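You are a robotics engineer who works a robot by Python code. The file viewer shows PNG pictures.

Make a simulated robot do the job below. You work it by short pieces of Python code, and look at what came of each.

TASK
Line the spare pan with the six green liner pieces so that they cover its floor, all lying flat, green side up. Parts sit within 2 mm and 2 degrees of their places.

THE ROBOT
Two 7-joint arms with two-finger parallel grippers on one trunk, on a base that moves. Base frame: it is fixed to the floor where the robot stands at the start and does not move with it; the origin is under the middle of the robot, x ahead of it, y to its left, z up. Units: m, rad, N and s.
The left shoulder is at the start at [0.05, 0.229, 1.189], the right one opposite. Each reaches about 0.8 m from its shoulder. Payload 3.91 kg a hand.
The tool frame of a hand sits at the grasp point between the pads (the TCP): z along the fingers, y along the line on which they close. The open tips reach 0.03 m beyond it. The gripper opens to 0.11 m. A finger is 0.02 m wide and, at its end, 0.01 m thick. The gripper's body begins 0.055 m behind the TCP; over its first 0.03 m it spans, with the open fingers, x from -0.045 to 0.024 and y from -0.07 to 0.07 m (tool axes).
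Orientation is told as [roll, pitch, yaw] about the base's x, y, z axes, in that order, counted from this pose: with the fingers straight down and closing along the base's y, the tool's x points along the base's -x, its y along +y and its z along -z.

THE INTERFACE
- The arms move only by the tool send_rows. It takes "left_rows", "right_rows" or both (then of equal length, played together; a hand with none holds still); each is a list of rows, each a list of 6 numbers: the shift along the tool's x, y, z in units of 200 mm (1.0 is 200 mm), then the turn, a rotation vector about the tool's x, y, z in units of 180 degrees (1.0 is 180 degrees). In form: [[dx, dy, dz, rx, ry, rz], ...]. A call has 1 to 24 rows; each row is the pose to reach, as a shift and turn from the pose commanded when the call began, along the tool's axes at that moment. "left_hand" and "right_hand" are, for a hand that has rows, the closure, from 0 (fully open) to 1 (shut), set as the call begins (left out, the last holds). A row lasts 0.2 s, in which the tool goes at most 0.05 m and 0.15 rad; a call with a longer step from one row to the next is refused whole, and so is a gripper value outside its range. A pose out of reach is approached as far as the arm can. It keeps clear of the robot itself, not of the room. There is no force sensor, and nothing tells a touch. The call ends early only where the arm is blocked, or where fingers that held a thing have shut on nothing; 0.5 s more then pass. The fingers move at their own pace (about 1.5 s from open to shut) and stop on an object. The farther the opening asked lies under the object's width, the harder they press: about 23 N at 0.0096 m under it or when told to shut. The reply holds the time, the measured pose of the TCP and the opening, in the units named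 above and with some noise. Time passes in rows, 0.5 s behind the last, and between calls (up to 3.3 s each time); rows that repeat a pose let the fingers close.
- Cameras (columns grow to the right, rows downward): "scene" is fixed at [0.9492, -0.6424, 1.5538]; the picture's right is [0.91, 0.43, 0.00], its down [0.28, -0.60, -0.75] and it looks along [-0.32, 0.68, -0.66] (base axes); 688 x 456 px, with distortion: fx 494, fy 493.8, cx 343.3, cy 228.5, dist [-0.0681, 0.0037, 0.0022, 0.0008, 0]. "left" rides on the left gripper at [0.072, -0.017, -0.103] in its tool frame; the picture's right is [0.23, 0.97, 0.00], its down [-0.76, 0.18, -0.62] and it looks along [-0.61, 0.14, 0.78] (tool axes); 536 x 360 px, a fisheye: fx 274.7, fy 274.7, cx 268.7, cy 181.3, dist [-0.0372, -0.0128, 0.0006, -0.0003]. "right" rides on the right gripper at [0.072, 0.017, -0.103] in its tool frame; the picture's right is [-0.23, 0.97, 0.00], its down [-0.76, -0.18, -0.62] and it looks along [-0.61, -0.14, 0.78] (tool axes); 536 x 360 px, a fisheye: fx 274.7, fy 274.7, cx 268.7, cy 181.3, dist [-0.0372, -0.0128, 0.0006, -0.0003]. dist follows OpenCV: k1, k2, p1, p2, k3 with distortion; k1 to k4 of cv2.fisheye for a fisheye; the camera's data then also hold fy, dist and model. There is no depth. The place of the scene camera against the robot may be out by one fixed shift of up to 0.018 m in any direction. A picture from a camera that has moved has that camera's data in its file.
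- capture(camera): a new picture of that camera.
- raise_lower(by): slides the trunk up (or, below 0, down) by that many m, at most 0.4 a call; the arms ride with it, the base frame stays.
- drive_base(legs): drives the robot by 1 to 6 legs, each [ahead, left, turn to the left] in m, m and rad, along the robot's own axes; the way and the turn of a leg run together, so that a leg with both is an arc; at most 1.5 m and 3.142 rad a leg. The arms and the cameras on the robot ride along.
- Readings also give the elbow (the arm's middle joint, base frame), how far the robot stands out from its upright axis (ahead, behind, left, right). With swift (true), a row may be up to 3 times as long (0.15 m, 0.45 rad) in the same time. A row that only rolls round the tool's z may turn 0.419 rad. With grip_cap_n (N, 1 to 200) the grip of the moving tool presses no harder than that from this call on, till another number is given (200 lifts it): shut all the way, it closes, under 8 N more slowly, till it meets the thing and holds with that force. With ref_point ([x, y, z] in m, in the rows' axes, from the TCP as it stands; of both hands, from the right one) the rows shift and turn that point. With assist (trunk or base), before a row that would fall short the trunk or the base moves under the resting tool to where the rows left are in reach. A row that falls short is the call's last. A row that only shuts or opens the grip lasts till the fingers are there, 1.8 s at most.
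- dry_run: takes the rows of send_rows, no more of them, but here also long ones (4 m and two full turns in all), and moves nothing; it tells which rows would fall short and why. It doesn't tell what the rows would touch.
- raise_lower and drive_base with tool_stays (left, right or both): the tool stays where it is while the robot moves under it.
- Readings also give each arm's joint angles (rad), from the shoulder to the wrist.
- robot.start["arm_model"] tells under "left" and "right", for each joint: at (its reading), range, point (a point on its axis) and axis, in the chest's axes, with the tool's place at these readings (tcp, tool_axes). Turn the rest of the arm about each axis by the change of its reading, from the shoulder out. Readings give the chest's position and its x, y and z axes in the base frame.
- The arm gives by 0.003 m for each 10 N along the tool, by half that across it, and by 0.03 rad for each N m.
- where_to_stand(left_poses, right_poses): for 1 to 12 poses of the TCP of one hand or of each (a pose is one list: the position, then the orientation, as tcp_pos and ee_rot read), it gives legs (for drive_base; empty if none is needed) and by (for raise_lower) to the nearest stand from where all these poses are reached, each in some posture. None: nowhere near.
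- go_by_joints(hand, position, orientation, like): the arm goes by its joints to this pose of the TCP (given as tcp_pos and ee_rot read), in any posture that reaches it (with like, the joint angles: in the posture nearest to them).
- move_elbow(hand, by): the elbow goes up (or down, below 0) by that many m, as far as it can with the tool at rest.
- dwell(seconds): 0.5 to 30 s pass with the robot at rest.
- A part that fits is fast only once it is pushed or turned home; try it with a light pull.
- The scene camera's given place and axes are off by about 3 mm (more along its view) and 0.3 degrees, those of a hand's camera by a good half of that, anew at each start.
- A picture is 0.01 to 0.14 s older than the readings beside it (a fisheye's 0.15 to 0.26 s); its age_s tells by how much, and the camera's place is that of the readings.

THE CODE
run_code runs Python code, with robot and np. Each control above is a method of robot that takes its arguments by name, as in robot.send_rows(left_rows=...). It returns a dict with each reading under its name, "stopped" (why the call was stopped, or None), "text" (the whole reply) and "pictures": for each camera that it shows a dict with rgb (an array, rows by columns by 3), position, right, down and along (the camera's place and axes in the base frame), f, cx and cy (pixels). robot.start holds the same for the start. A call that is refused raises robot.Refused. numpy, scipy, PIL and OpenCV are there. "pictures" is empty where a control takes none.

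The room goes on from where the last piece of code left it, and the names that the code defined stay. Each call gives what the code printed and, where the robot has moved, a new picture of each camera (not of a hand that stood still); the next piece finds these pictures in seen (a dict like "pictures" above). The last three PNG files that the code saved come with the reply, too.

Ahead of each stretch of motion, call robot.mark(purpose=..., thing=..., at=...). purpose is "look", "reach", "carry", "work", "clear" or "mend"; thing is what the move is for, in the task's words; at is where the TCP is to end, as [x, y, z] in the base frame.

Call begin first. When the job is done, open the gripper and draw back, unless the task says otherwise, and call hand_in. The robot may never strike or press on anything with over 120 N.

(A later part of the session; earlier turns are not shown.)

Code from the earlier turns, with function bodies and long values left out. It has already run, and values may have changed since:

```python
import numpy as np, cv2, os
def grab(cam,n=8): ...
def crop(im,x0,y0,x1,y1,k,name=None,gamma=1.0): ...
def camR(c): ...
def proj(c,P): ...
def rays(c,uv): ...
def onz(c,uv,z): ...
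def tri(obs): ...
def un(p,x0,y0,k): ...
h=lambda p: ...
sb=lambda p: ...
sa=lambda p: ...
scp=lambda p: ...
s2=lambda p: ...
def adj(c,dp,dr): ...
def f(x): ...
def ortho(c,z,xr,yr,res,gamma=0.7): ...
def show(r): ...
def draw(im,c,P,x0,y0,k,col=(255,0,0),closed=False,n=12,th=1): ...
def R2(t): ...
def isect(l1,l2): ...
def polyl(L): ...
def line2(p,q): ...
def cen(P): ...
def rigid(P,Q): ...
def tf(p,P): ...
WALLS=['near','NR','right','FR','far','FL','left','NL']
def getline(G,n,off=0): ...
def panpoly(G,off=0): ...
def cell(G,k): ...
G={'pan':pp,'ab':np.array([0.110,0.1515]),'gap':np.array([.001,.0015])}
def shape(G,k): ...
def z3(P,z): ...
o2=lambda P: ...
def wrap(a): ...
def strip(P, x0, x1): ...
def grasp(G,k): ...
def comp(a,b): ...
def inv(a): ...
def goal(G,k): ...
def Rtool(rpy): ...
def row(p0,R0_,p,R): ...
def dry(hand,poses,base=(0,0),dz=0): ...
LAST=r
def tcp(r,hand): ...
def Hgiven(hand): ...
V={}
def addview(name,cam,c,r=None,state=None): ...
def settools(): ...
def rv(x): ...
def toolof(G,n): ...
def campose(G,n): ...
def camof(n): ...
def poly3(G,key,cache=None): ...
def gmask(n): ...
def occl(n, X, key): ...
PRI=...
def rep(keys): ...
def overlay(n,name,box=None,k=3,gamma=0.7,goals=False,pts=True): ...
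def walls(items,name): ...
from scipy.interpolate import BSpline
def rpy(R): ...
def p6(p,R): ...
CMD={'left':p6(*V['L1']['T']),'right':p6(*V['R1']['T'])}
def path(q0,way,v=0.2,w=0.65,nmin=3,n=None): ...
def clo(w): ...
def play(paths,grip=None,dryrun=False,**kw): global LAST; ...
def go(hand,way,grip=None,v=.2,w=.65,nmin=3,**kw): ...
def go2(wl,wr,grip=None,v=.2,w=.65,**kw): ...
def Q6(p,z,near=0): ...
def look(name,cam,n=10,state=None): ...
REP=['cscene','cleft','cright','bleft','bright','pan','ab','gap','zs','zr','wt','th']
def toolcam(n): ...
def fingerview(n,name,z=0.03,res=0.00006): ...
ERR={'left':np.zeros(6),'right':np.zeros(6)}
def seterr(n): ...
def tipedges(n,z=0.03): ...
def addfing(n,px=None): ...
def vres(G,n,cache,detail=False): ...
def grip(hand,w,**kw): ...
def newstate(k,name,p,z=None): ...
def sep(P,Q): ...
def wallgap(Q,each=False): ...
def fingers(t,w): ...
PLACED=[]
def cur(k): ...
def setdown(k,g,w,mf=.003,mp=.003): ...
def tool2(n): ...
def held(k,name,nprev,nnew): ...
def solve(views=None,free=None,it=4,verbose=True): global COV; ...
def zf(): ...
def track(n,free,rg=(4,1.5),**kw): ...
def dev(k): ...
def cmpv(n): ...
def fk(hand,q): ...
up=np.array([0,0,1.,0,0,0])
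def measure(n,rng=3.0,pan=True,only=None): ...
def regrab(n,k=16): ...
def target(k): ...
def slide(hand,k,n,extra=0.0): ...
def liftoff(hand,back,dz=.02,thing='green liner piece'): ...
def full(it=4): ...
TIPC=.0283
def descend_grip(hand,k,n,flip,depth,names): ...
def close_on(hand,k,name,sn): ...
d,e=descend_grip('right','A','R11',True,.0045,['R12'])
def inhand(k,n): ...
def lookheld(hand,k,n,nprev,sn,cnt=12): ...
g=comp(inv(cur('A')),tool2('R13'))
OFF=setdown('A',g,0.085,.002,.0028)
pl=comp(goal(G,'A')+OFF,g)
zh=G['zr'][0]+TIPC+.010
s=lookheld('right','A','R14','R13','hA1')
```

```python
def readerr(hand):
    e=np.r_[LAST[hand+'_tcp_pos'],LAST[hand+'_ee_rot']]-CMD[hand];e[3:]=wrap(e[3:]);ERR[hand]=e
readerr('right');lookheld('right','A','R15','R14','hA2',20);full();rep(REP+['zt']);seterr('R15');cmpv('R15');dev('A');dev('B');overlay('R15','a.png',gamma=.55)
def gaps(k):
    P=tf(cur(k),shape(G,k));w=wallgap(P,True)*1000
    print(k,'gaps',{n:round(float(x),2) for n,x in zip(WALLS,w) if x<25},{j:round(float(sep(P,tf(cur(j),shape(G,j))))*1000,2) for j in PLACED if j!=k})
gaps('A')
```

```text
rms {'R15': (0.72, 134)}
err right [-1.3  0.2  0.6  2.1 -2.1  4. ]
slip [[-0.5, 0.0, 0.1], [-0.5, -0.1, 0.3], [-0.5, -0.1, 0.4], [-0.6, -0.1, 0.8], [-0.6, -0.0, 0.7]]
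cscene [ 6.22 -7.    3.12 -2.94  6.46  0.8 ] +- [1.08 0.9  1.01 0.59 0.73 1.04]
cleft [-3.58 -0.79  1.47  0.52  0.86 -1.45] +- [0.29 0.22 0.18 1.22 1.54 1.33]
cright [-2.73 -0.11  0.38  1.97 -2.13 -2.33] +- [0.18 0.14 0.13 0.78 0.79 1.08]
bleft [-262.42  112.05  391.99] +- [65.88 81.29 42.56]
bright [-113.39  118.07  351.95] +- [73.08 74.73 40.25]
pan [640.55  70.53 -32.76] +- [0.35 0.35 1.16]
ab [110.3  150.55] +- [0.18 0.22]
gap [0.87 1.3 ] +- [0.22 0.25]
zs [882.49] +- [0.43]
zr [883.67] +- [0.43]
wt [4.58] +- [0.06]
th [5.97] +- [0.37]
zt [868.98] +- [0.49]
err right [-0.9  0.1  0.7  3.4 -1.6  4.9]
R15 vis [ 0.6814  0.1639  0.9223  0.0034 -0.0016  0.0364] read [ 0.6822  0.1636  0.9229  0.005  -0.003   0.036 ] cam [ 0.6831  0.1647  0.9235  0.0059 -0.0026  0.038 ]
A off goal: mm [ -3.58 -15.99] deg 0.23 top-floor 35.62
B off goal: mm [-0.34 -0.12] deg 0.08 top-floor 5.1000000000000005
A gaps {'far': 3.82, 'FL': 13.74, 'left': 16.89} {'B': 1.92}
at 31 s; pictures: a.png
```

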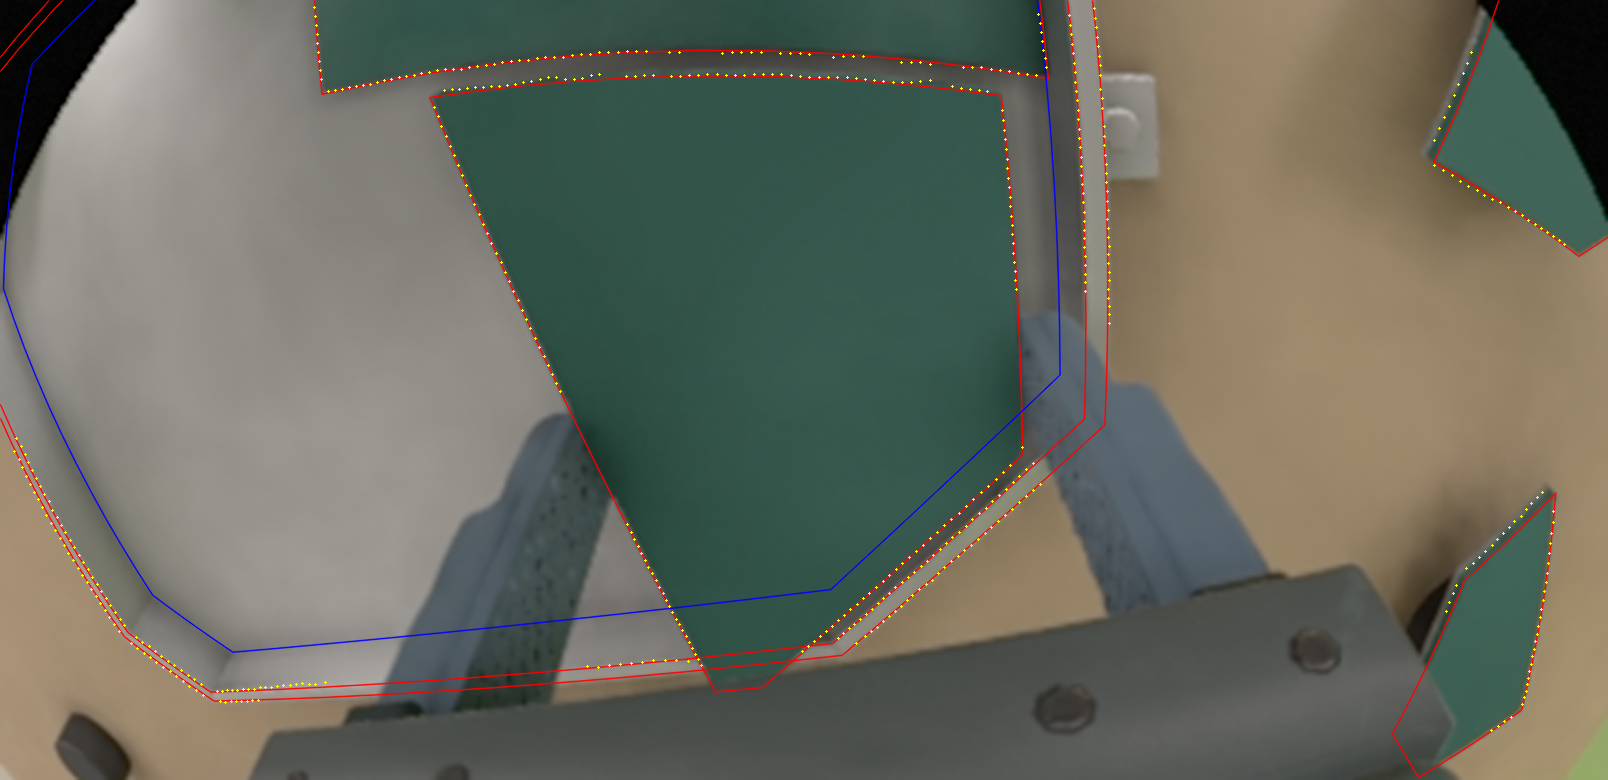

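```python
TIPC=.0285
def zf(): return G['zt'][0]-.006
G['zf'][0]=zf()
g=comp(inv(cur('A')),tool2('R15'));pl=comp(goal(G,'A')+[-.0027,-.016,0],g)
q=Q6(pl,zf()+TIPC+.0012)-ERR['right']
go('right',[q+up*.025,q],v=.06)
lookheld('right','A','R16','R15','hA3');V['R16']['out']=True;dev('A');gaps('A')
def release(hand,k,w,n,sn):
    grip(hand,w);p=cur(k).copy();newstate(k,sn,p,'zt');look(n,hand,16);track(n,[sn],rg=(3,1.5));print('shift on release',(cur(k)-p)*1000);dev(k);gaps(k)
if G['hA3'][3]-G['zt'][0]<.0035: release('right','A',.085,'R17','sA1');overlay('R17','a.png',gamma=.55)
else: overlay('R16','a.png',gamma=.55)
```

```text
{"right joints allow a turn about the tool's z of": [5.061, -1.222]}
right t 32.4 n 6 at [ 0.6841  0.1647  0.8937  0.001  -0.004   0.027 ] err [ 0.9  0.9  1.7  4.4 -5.6 -0.5] w 0.0789 elbow [0.6549, -0.1294, 1.1319] q [1.381, -0.112, -1.707, 1.403, -1.744, 1.429, -1.632] chest z 1.1896
rms {'R16': (0.47, 102)}
err right [-0.6  0.5  2.8  1.8 -4.1  1.3]
slip [[-0.0, -0.1, -0.1], [-0.0, -0.0, 0.0], [-0.0, -0.0, 0.0], [-0.0, -0.0, 0.1], [-0.0, -0.1, 0.1]]
A off goal: mm [ -2.39 -15.79] deg -0.18 top-floor 8.89
A gaps {'far': 2.8, 'FL': 12.91, 'left': 16.59} {'B': 2.87}
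{"right joints allow a turn about the tool's z of": [5.061, -1.222]}
right t 33.0 n 1 at [ 0.6841  0.1646  0.8936  0.001  -0.004   0.027 ] err [ 0.9  0.8  1.6  4.4 -5.6 -0.5] w 0.0849 elbow [0.6549, -0.1294, 1.1319] q [1.381, -0.112, -1.707, 1.403, -1.745, 1.429, -1.632] chest z 1.1897
rms {'R17': (0.5, 106)}
err right [-0.2 -0.3  0.8  2.1 -4.4  1.4]
shift on release [ 0.0275 -0.8982  2.0154]
A off goal: mm [ -2.36 -16.69] deg -0.06 top-floor 6.0
A gaps {'far': 2.71, 'FL': 13.51, 'left': 17.58} {'B': 3.22}
at 33 s; pictures: scene, right, a.png
```

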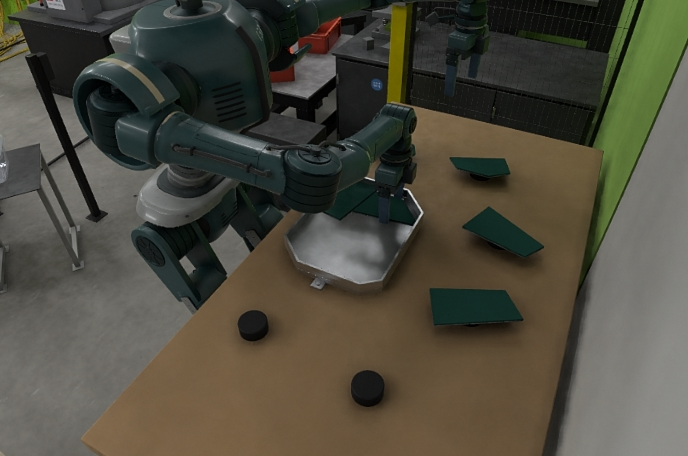

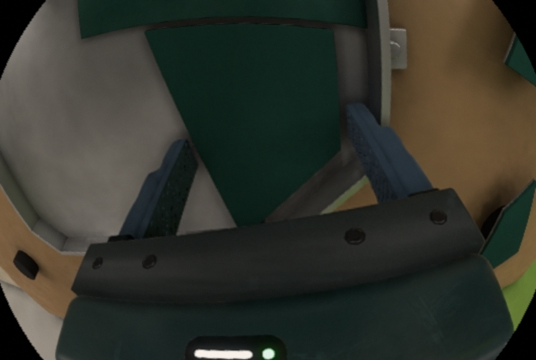

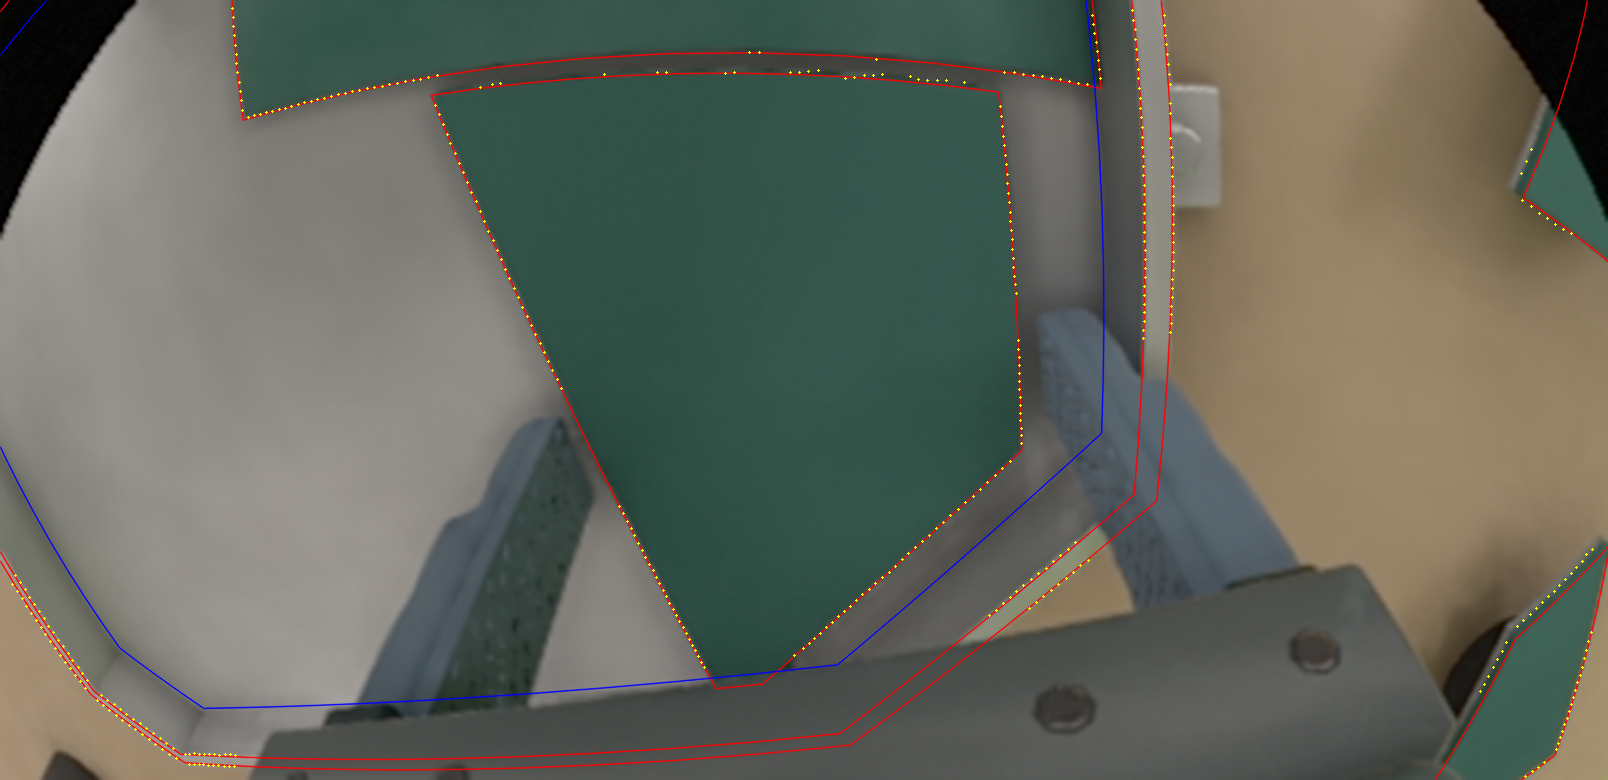

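```python
NAME={'A':'far left corner','B':'near left corner','C':'near middle','D':'far middle','E':'near right corner','F':'far right corner'}
def thing(k): return 'green liner piece (%s)'%NAME[k]
def pressdrag(hand,k,n,gxy=(0,0),w=.044,extra=.0015,press=.0015):
    tg=target(k);gp=np.r_[gxy,comp(inv(cur(k)),tool2(n))[2]];zp=G['zt'][0]+TIPC-press;y0=CMD[hand][5]
    a=Q6(comp(cur(k),gp),zp,y0)-ERR[hand];b=Q6(comp(tg,gp),zp,y0)-ERR[hand]
    u=(b-a)[:2]/np.linalg.norm((b-a)[:2]);b[:2]+=u*extra
    robot.mark(purpose='work',thing=thing(k),at=[float(x) for x in b[:3]])
    c0=CMD[hand].copy();c0[2]=a[2]+.009
    go(hand,[c0],nmin=2)
    rows=[(c0+a)/2*[1,1,0,1,1,1]+up*c0[2],a+up*.008,a+up*.005,a+up*.002,a,a]+list(path(a,[b],v=.025))
    FREE[hand]=ERR[hand].copy()
    play({hand:np.array(rows)},{hand:w});ERR[hand][:3]+=np.r_[-u*extra,press]
FREE={}
pressdrag('right','A','R17',(0,0))
```

```text
{"right joints allow a turn about the tool's z of": [4.887, -1.222]}
right t 34.0 n 3 at [ 0.6835  0.1643  0.9053  0.001  -0.004   0.027 ] err [ 0.3  0.5  1.1  4.4 -5.6 -0.5] w 0.0849 elbow [0.6524, -0.1345, 1.1347] q [1.4, -0.108, -1.691, 1.415, -1.73, 1.447, -1.627] chest z 1.1896
{"right joints allow a turn about the tool's z of": [5.061, -1.222]}
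right t 37.0 n 13 at [0.6782 0.178  0.8978 0.     0.     0.026 ] err [ 0.1  0.2  2.6  2.1 -4.4 -2.6] w 0.0433 elbow [0.6518, -0.1193, 1.1307] q [1.384, -0.157, -1.7, 1.367, -1.733, 1.438, -1.625] chest z 1.1896
at 37 s; pictures: scene, right
```

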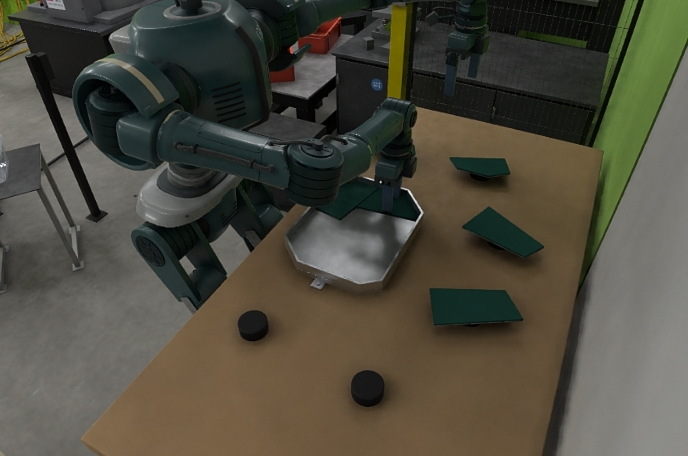

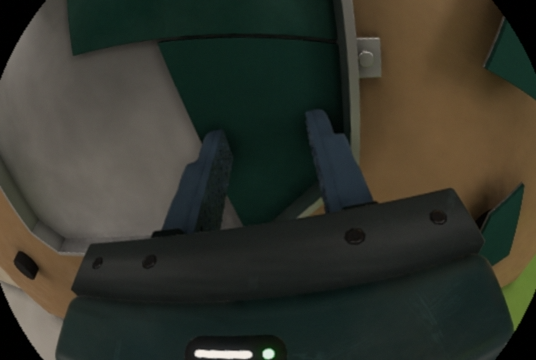

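```python
newstate('A','sA2',target('A'),'zt');look('R18','right',24);track('R18',['sA2'],rg=(5,3,1.5));dev('A');gaps('A');print((ERR['right']-FREE['right'])*1000);cmpv('R18');overlay('R18','a.png',gamma=.5)
crop(V['R18']['c']['rgb'],120,0,400,240,5,'b.png',.45)
```

```text
rms {'R18': (0.6, 97)}
err right [-0.7 -0.1  2.5  2.8 -2.6 -1.2]
A off goal: mm [-0.11  0.3 ] deg -0.03 top-floor 6.0
A gaps {'far': 1.0, 'FL': 0.75, 'left': 0.56} {'B': 1.38}
[-0.5115  0.1688  1.7212  0.6964  1.7381 -2.5798]
R18 vis [0.6774 0.1777 0.8977 0.0007 0.0017 0.0275] read [0.6782 0.178  0.8978 0.     0.     0.026 ] cam [ 0.6783  0.1774  0.8987  0.0008 -0.0001  0.026 ]
at 37 s; pictures: a.png, b.png
```

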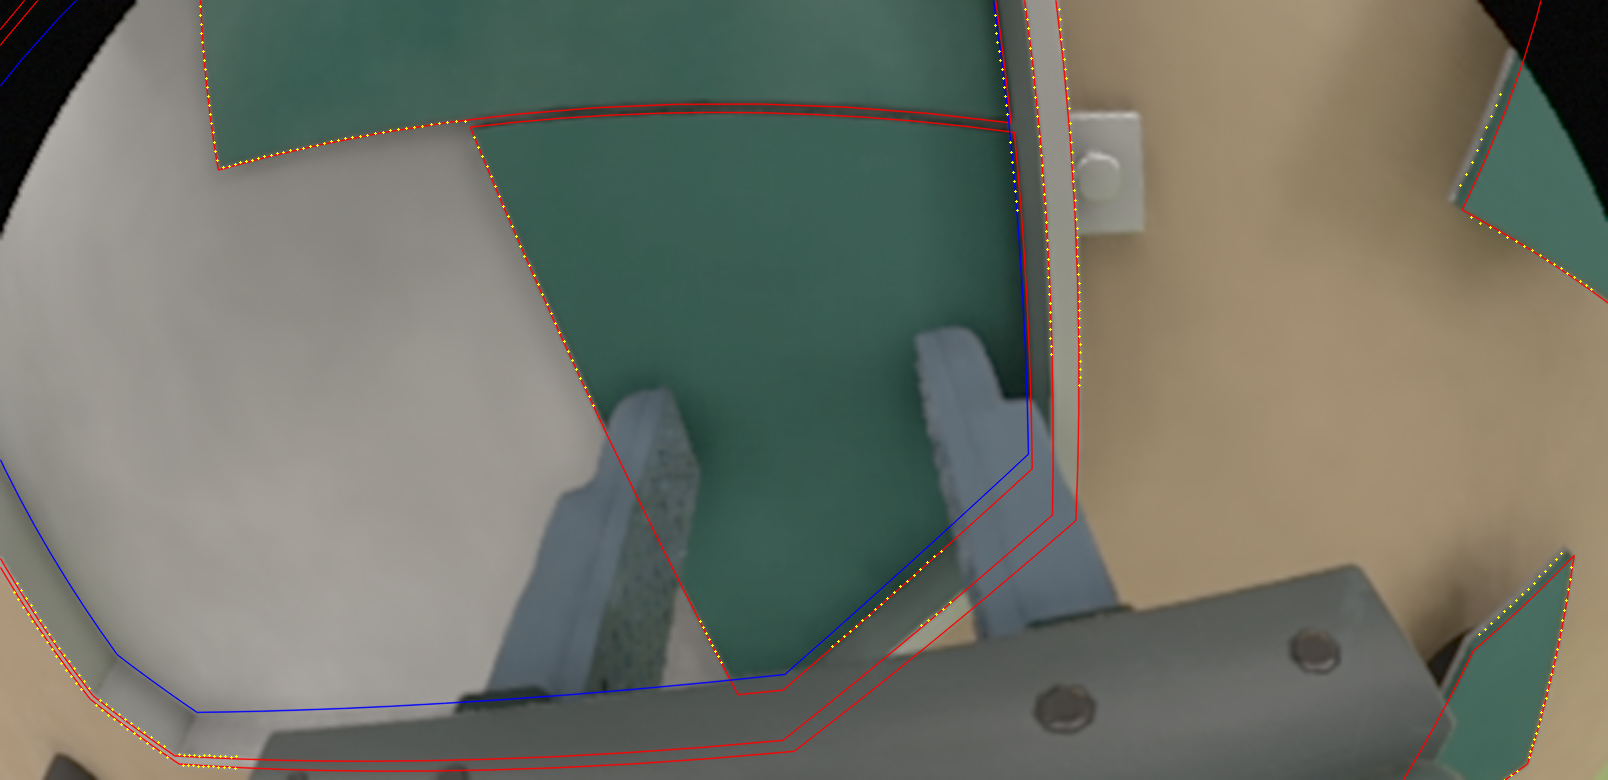

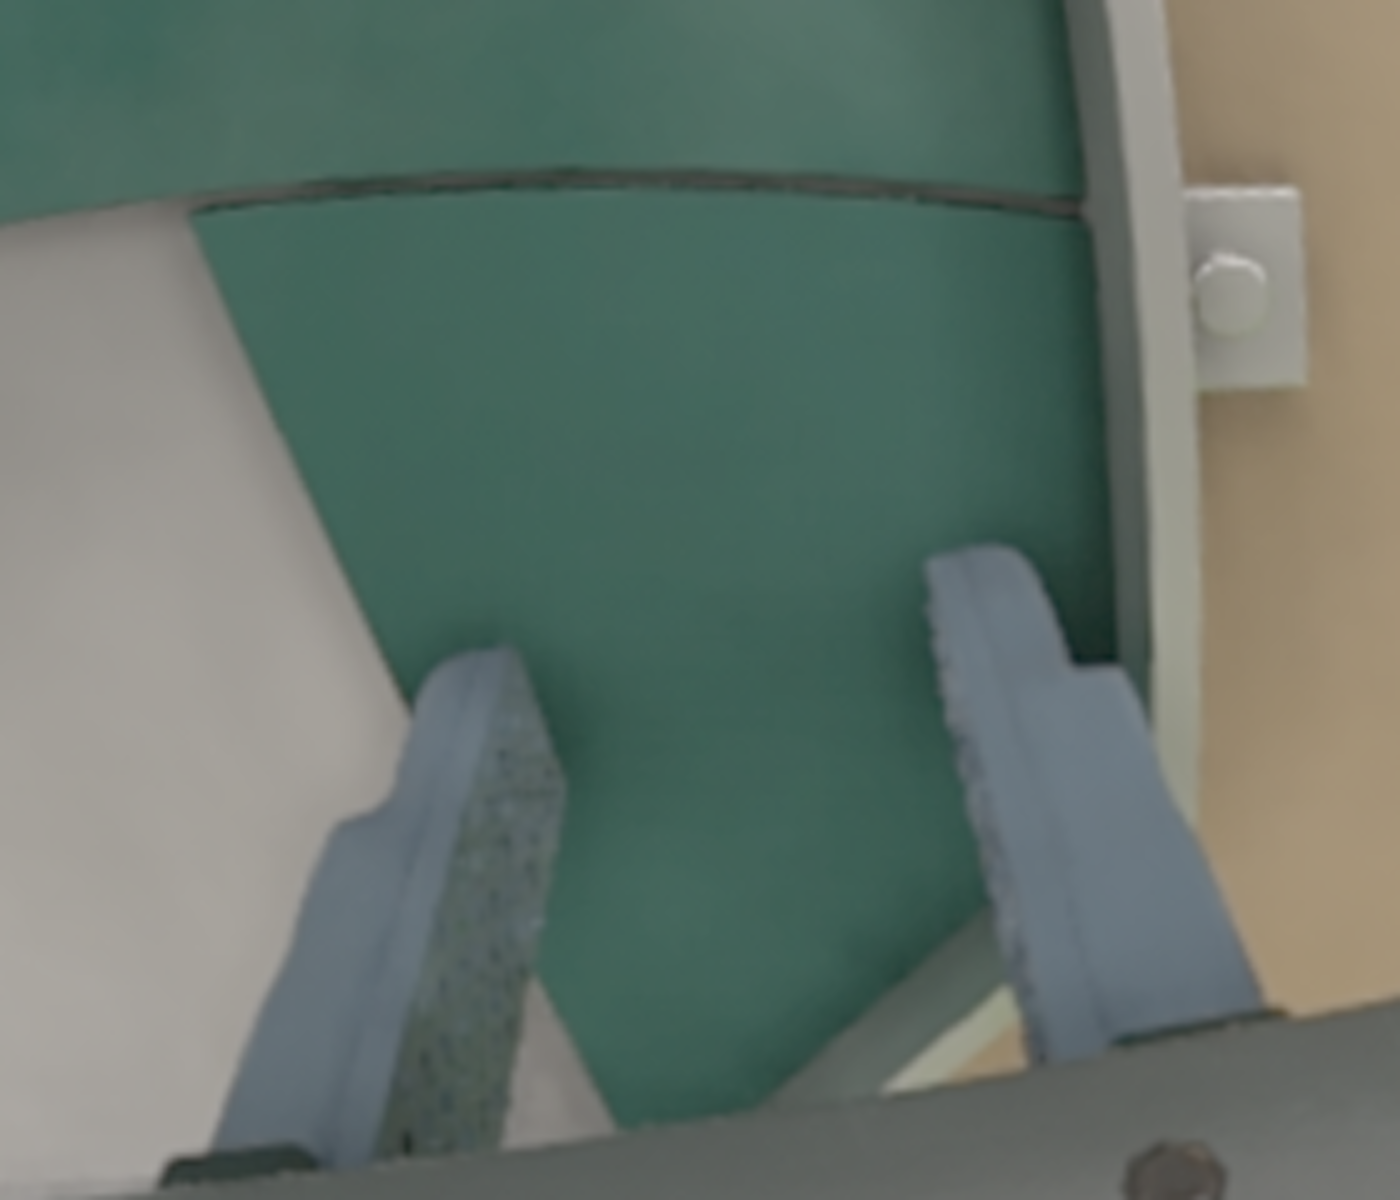

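```python
PLACED.append('A');liftoff('right',[0,-.0004],thing=thing('A'))
newstate('A','sA3',cur('A'),'zt');look('R19','right',16);track('R19',['sA3'],rg=(5,3,1.5));dev('A');gaps('A')
gD,wD=grasp(G,'D');gD[2]=wrap(gD[2]+np.pi);pk=comp(cur('D'),gD);print(pk,wD)
wl=[Q6(pk,1.0),Q6(pk,.932)];wr=[CMD['right']+up*.06,[0.80,-0.29,0.98,0,0,-1.0]]
go2(wl,wr,dryrun=True)
robot.mark(purpose='reach',thing=thing('D'),at=[pk[0],pk[1],0.903])
go2(wl,wr,grip={'left':wD+.013,'right':.089})
```

```text
{"right joints allow a turn about the tool's z of": [4.712, -1.396]}
right t 38.1 n 4 at [0.6774 0.178  0.917  0.     0.     0.026 ] err [-0.7  0.6  1.8  2.1 -4.4 -2.6] w 0.0436 elbow [0.6523, -0.1169, 1.1432] q [1.415, -0.15, -1.674, 1.391, -1.709, 1.466, -1.614] chest z 1.1896
rms {'R19': (0.44, 120)}
err right [-1.   0.5  0.2  3.5 -2.7 -1. ]
A off goal: mm [0.08 0.4 ] deg -0.08 top-floor 6.0
A gaps {'far': 0.82, 'FL': 0.52, 'left': 0.41} {'B': 1.5}
[ 0.9319  0.1673 -0.411 ] 0.077775662793345
16 every row is in reach
{"left joints allow a turn about the tool's z of": [2.967, -2.793], "right joints allow a turn about the tool's z of": [4.538, -1.396]}
left t 41.9 n 16 at [ 0.9303  0.1673  0.9334 -0.003   0.002  -0.408 ] err [-1.6 -0.   1.4 -3.   2.   3. ] w 0.0911 elbow [0.661, 0.2966, 1.1543] q [1.45, 0.143, -1.552, 0.653, 1.497, -1.48, 0.105] chest z 1.1893
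right t 41.9 n 16 at [ 0.8008 -0.2898  0.9785  0.007   0.002  -0.996 ] err [ 0.8  0.2 -1.5  7.   2.   4. ] w 0.0889 elbow [0.5396, -0.4343, 1.1815] q [1.541, 0.998, -1.595, 1.569, -1.585, 1.517, -1.576] chest z 1.1893
at 42 s; pictures: scene, right, left
```

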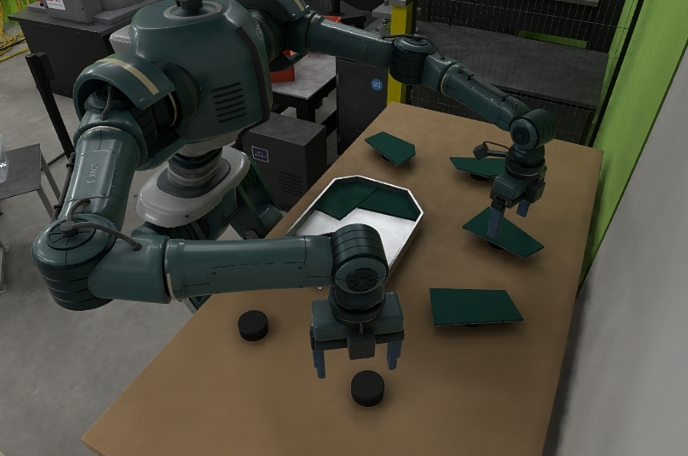

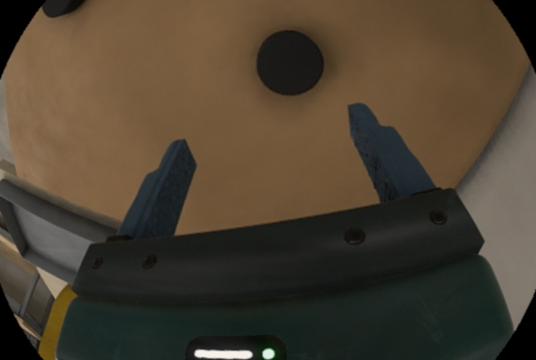

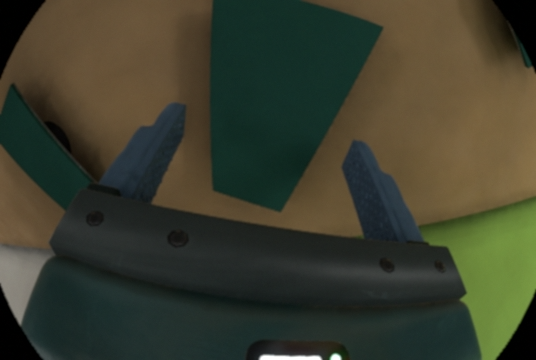

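```python
readerr('left');look('L3','left',16);addfing('L3');print(tipedges('L3',.0255),V['L3']['w']);track('L3',[],rg=(6,3,1.5));full();measure('L3',1.5);full();cmpv('L3');rep(REP+['zt']);dev('A');dev('B');seterr('L3');overlay('L3','a.png')
```

```text
[-0.0459  0.0453] 0.0911
rms {'L3': (0.32, 49)}
err left [-1.3 -0.1  0.7 -0.8 -0.4  1.3]
L3 vis [ 0.9304  0.1671  0.9332 -0.0006  0.0011 -0.4085] read [ 0.9303  0.1673  0.9334 -0.003   0.002  -0.408 ] cam [ 0.9295  0.1666  0.9336 -0.0004  0.0015 -0.4081]
cscene [ 5.94 -6.7   3.72 -3.21  6.02  0.73] +- [1.03 0.87 0.94 0.56 0.68 0.97]
cleft [-3.65 -0.4   1.64  0.86 -0.02 -1.02] +- [0.27 0.19 0.15 1.09 1.35 1.26]
cright [-2.82  0.06  0.18  1.72 -1.55 -2.33] +- [0.17 0.12 0.12 0.63 0.68 1.  ]
bleft [-281.26  107.76  418.55] +- [62.3  75.5  41.28]
bright [-167.05  160.96  405.16] +- [64.44 63.52 31.22]
pan [640.63  70.71 -33.37] +- [0.3  0.31 1.05]
ab [110.32 150.52] +- [0.16 0.2 ]
gap [1.01 1.23] +- [0.18 0.14]
zs [882.89] +- [0.38]
zr [883.92] +- [0.38]
wt [4.48] +- [0.05]
th [6.15] +- [0.28]
zt [869.3] +- [0.42]
A off goal: mm [0.12 0.44] deg 0.03 top-floor 6.0
B off goal: mm [-0.36 -0.22] deg 0.12 top-floor 6.0
err left [-1.5 -0.2  1.2 -0.6  1.1  2.4]
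at 42 s; pictures: a.png
```

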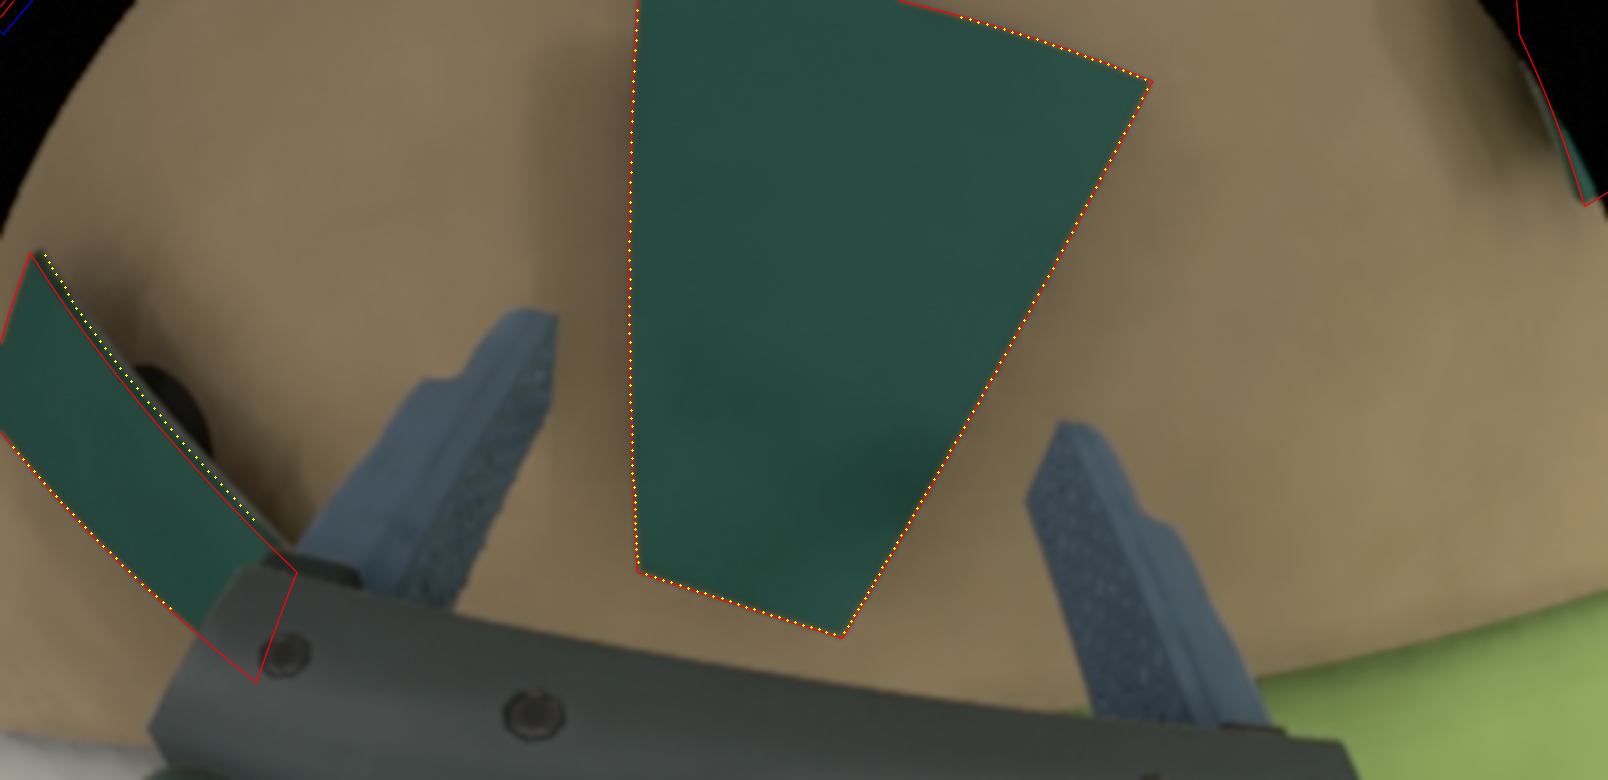

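```python
def path(q0,way,v=0.2,w=0.65,nmin=3,n=None):
    C=np.array([q0]+list(way),float);k=min(2,len(C)-1)
    kn=np.r_[[0]*k,np.linspace(0,1,len(C)-k+1),[1]*k];Q=BSpline(kn,C,k)(np.linspace(0,1,600))
    d=np.diff(Q,axis=0);cost=np.maximum(np.linalg.norm(d[:,:3],axis=1)/v,np.linalg.norm(d[:,3:],axis=1)/w);s=np.r_[0,np.cumsum(cost)]+np.arange(600)*1e-12
    if n is None:n=max(nmin,int(np.ceil(s[-1]/.2+2.7)))
    i=np.arange(n);sp=np.minimum(1,np.minimum((i+1)/3,(n-i-.65)/3));u=np.cumsum(sp)/sp.sum()*s[-1]
    return np.array([np.interp(u,s,Q[:,j]) for j in range(6)]).T
d,e=descend_grip('left','D','L3',True,.005,['L4']);V['L4']['out']=True
if .003<d<.007 and abs(e[1])<.002:
    close_on('left','D','L5','hD0')
    g=comp(inv(cur('D')),tool2('L5'));print(g,gD)
    if np.abs(g-gD)[:2].max()<.003 and abs(wrap(g[2]-gD[2]))<.04:
        OFF=setdown('D',g,0.083,.0015,.0025);print(OFF)
        pl=comp(goal(G,'D')+OFF,g);zh=G['zr'][0]+TIPC+.010
        robot.mark(purpose='carry',thing=thing('D'),at=[pl[0],pl[1],0.893])
        go('left',[CMD['left']+up*.05,Q6(pl,zh+.04,-3.1),Q6(pl,zh,-3.1)],w=.72)
```

```text
err left [-1.5 -0.2  1.2 -0.6  1.1  2.4]
{"left joints allow a turn about the tool's z of": [2.967, -2.967]}
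left t 43.3 n 6 at [ 0.9331  0.169   0.9035 -0.003   0.002  -0.408 ] err [-0.4  1.3  1.3 -3.6  3.1  4.6] w 0.0911 elbow [0.6595, 0.2838, 1.1368] q [1.401, 0.098, -1.548, 0.553, 1.478, -1.433, 0.054] chest z 1.1893
rms {'L4': (0.35, 38)}
err left [-0.7  0.6  1.5 -2.   2.   4. ]
pad depth 0.004618631536259632 grasp err [0.4233 1.1275 1.5632] tilt [-0.0013  0.0009]
{"left joints allow a turn about the tool's z of": [2.967, -2.967]}
left t 44.4 n 1 at [ 0.933   0.169   0.9034 -0.003   0.002  -0.408 ] err [-0.5  1.3  1.2 -3.6  3.1  4.6] w 0.0768 elbow [0.6595, 0.2838, 1.1368] q [1.401, 0.098, -1.548, 0.553, 1.478, -1.431, 0.054] chest z 1.1893
rms {'L5': (0.18, 38)}
err left [-0.1  0.4  1.2 -2.9  2.6  4.6]
moved [ 0.5237  0.8196  0.7821 -0.1025  1.058   1.5844]
in hand [[77.3, 48.4, 20.5], [74.6, -48.0, 20.8], [-64.3, -28.4, 20.8], [-74.5, 26.5, 20.7]]
[-0.0094 -0.0001  3.1139] [-0.0084  0.0002  3.1136]
[-0.003 -0.017  0.   ]
{"left joints allow a turn about the tool's z of": [1.222, -4.887]}
left t 49.3 n 23 at [0.6722 0.0839 0.9232 0.002  0.003  3.082 ] err [0.2 0.  0.8 2.  3.  1.4] w 0.0768 elbow [0.643, 0.378, 1.1497] q [1.436, 0.421, -1.681, 1.941, 1.391, -1.461, -1.663] chest z 1.19
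at 49 s; pictures: scene, left, a.png
```

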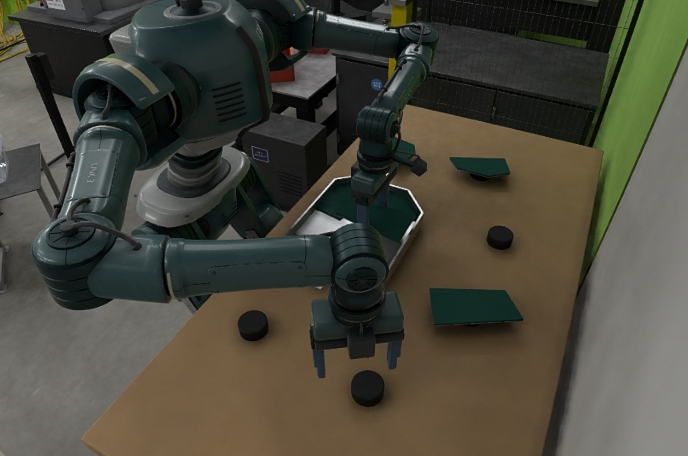

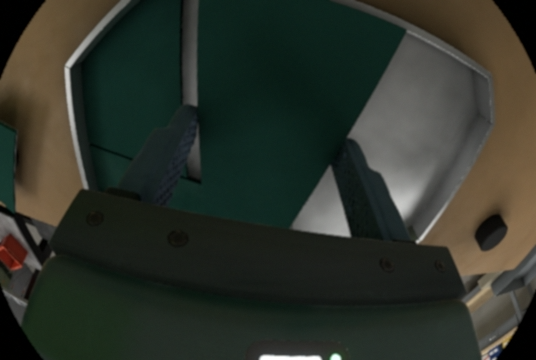

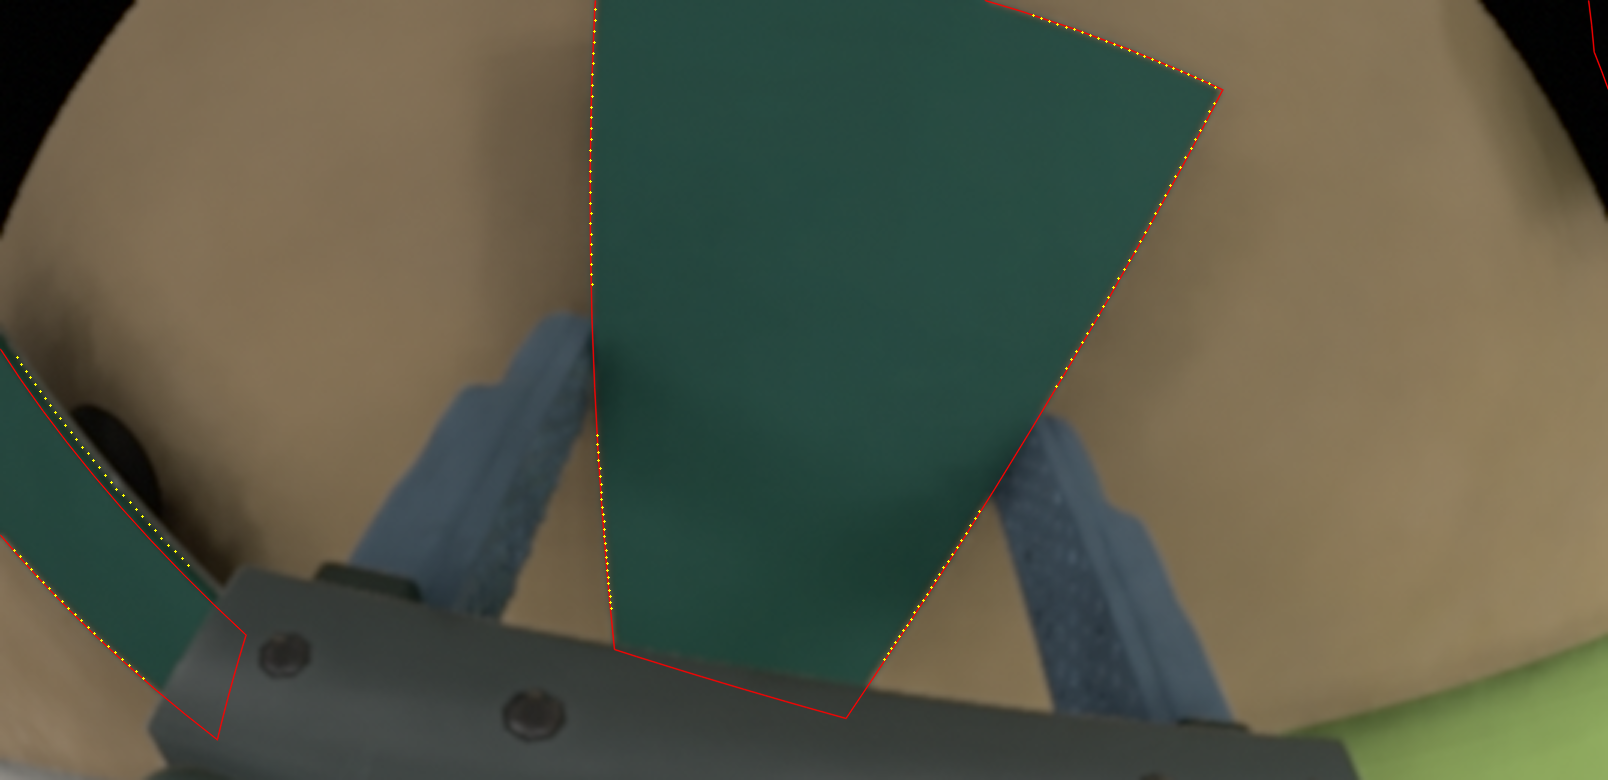

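```python
readerr('left');lookheld('left','D','L6','L5','hD1',20);full();measure('L6',1.5);full();rep(REP+['zt']);seterr('L6');cmpv('L6');dev('A');dev('B');dev('D');gaps('D');overlay('L6','a.png',gamma=.55)
g=comp(inv(cur('D')),tool2('L6'));pl=comp(goal(G,'D')+[-.0008,-.0003,0],g)
q=Q6(pl,G['zt'][0]+TIPC+.002,-3.1)-ERR['left'];print(q-CMD['left'])
assert np.abs(ERR['left'][:3]).max()<.004
go('left',[q+up*.022+[-.002,0,0,0,0,0],q+up*.010+[-.002,0,0,0,0,0],q],v=.05)
```

```text
rms {'L6': (0.43, 126)}
err left [ 1.9 -0.8  4.5  3.5  5.9  3.2]
slip [[-0.1, -0.1, 0.5], [-0.1, -0.1, 0.0], [-0.1, -0.2, 0.1], [-0.1, -0.2, 0.4]]
cscene [ 6.02 -6.8   3.56 -3.13  5.97  0.87] +- [1.01 0.86 0.91 0.53 0.67 0.96]
cleft [-3.22  0.27  1.37  0.47  0.7  -1.61] +- [0.25 0.17 0.14 0.93 1.12 1.17]
cright [-2.79  0.05  0.2   1.76 -1.54 -2.47] +- [0.17 0.12 0.12 0.63 0.67 0.99]
bleft [-285.78   85.51  416.68] +- [54.42 71.87 33.7 ]
bright [-177.96  153.87  394.13] +- [61.42 61.5  30.51]
pan [640.53  70.86 -33.35] +- [0.29 0.29 1.01]
ab [110.42 150.63] +- [0.15 0.19]
gap [1.03 1.22] +- [0.14 0.14]
zs [882.57] +- [0.35]
zr [883.5] +- [0.35]
wt [4.5] +- [0.05]
th [6.25] +- [0.26]
zt [868.96] +- [0.37]
err left [1.5 0.2 4.  3.2 4.9 3. ]
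L6 vis [0.6735 0.0841 0.9264 0.0032 0.0049 3.0836] read [0.6722 0.0839 0.9232 0.002  0.003  3.082 ] cam [0.6726 0.0866 0.9222 0.001  0.0039 3.0823]
A off goal: mm [-0.03  0.45] deg 0.05 top-floor 6.0
B off goal: mm [-0.37 -0.17] deg 0.13 top-floor 6.0
D off goal: mm [ -1.02 -17.52] deg 0.18 top-floor 42.5
D gaps {'far': 1.3, 'FL': 21.61} {'B': 4.67, 'A': 18.89}
[ 0.0002  0.0173 -0.0269 -0.0032 -0.0049 -0.0031]
{"left joints allow a turn about the tool's z of": [1.222, -4.887]}
left t 50.9 n 7 at [ 0.6724  0.102   0.8982 -0.005  -0.005   3.075 ] err [ 0.2  0.9  2.7 -1.8 -0.1 -2.4] w 0.0768 elbow [0.6346, 0.3945, 1.1389] q [1.407, 0.469, -1.731, 1.943, 1.351, -1.414, -1.703] chest z 1.1907
at 51 s; pictures: scene, left, a.png
```

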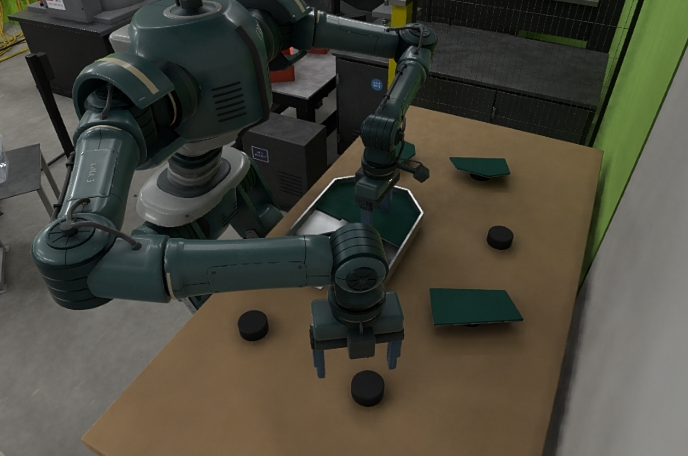

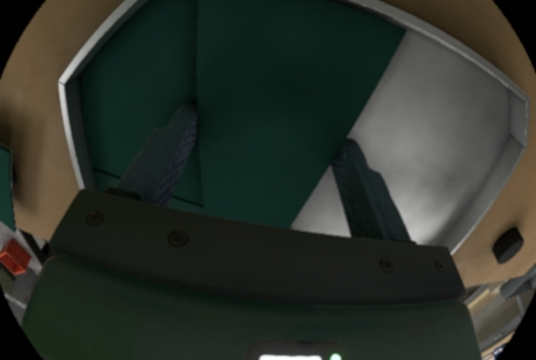

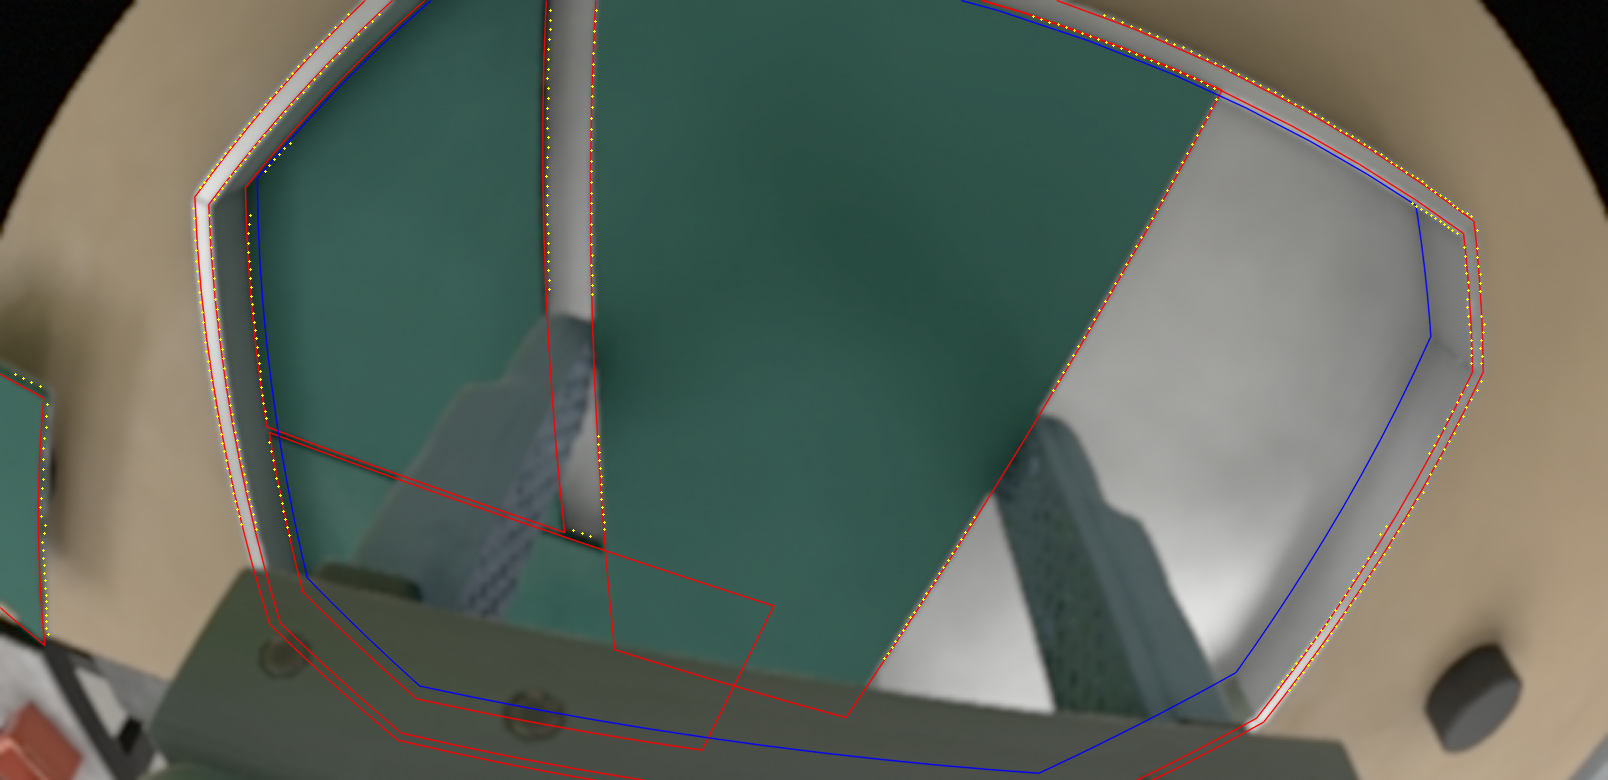

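```python
lookheld('left','D','L7','L6','hD2',24);dev('D');gaps('D');cmpv('L7');print('tip over tops',toolof(G,'L7')[0][2]-TIPC-G['zt'][0]);overlay('L7','a.png',gamma=.5);crop(V['L7']['c']['rgb'],40,0,460,250,4,'b.png',.45)
```

```text
rms {'L7': (0.67, 106)}
err left [ 1.5  0.4  2.6 -1.6 -0.5 -2.4]
slip [[-0.1, -0.9, -1.6], [-0.1, -0.9, -1.0], [-0.1, -1.0, -1.4], [-0.1, -1.0, -1.7]]
D off goal: mm [-0.98  1.2 ] deg -0.34 top-floor 15.65
D gaps {'far': 1.77, 'FL': 9.51} {'B': -0.1, 'A': -0.06}
L7 vis [ 0.6737  0.1016  0.8981 -0.0049 -0.0054  3.075 ] read [ 0.6724  0.102   0.8982 -0.005  -0.005   3.075 ] cam [ 0.6727  0.1043  0.8993 -0.0049 -0.0062  3.0751]
tip over tops 0.000619766728297555
at 51 s; pictures: a.png, b.png
```

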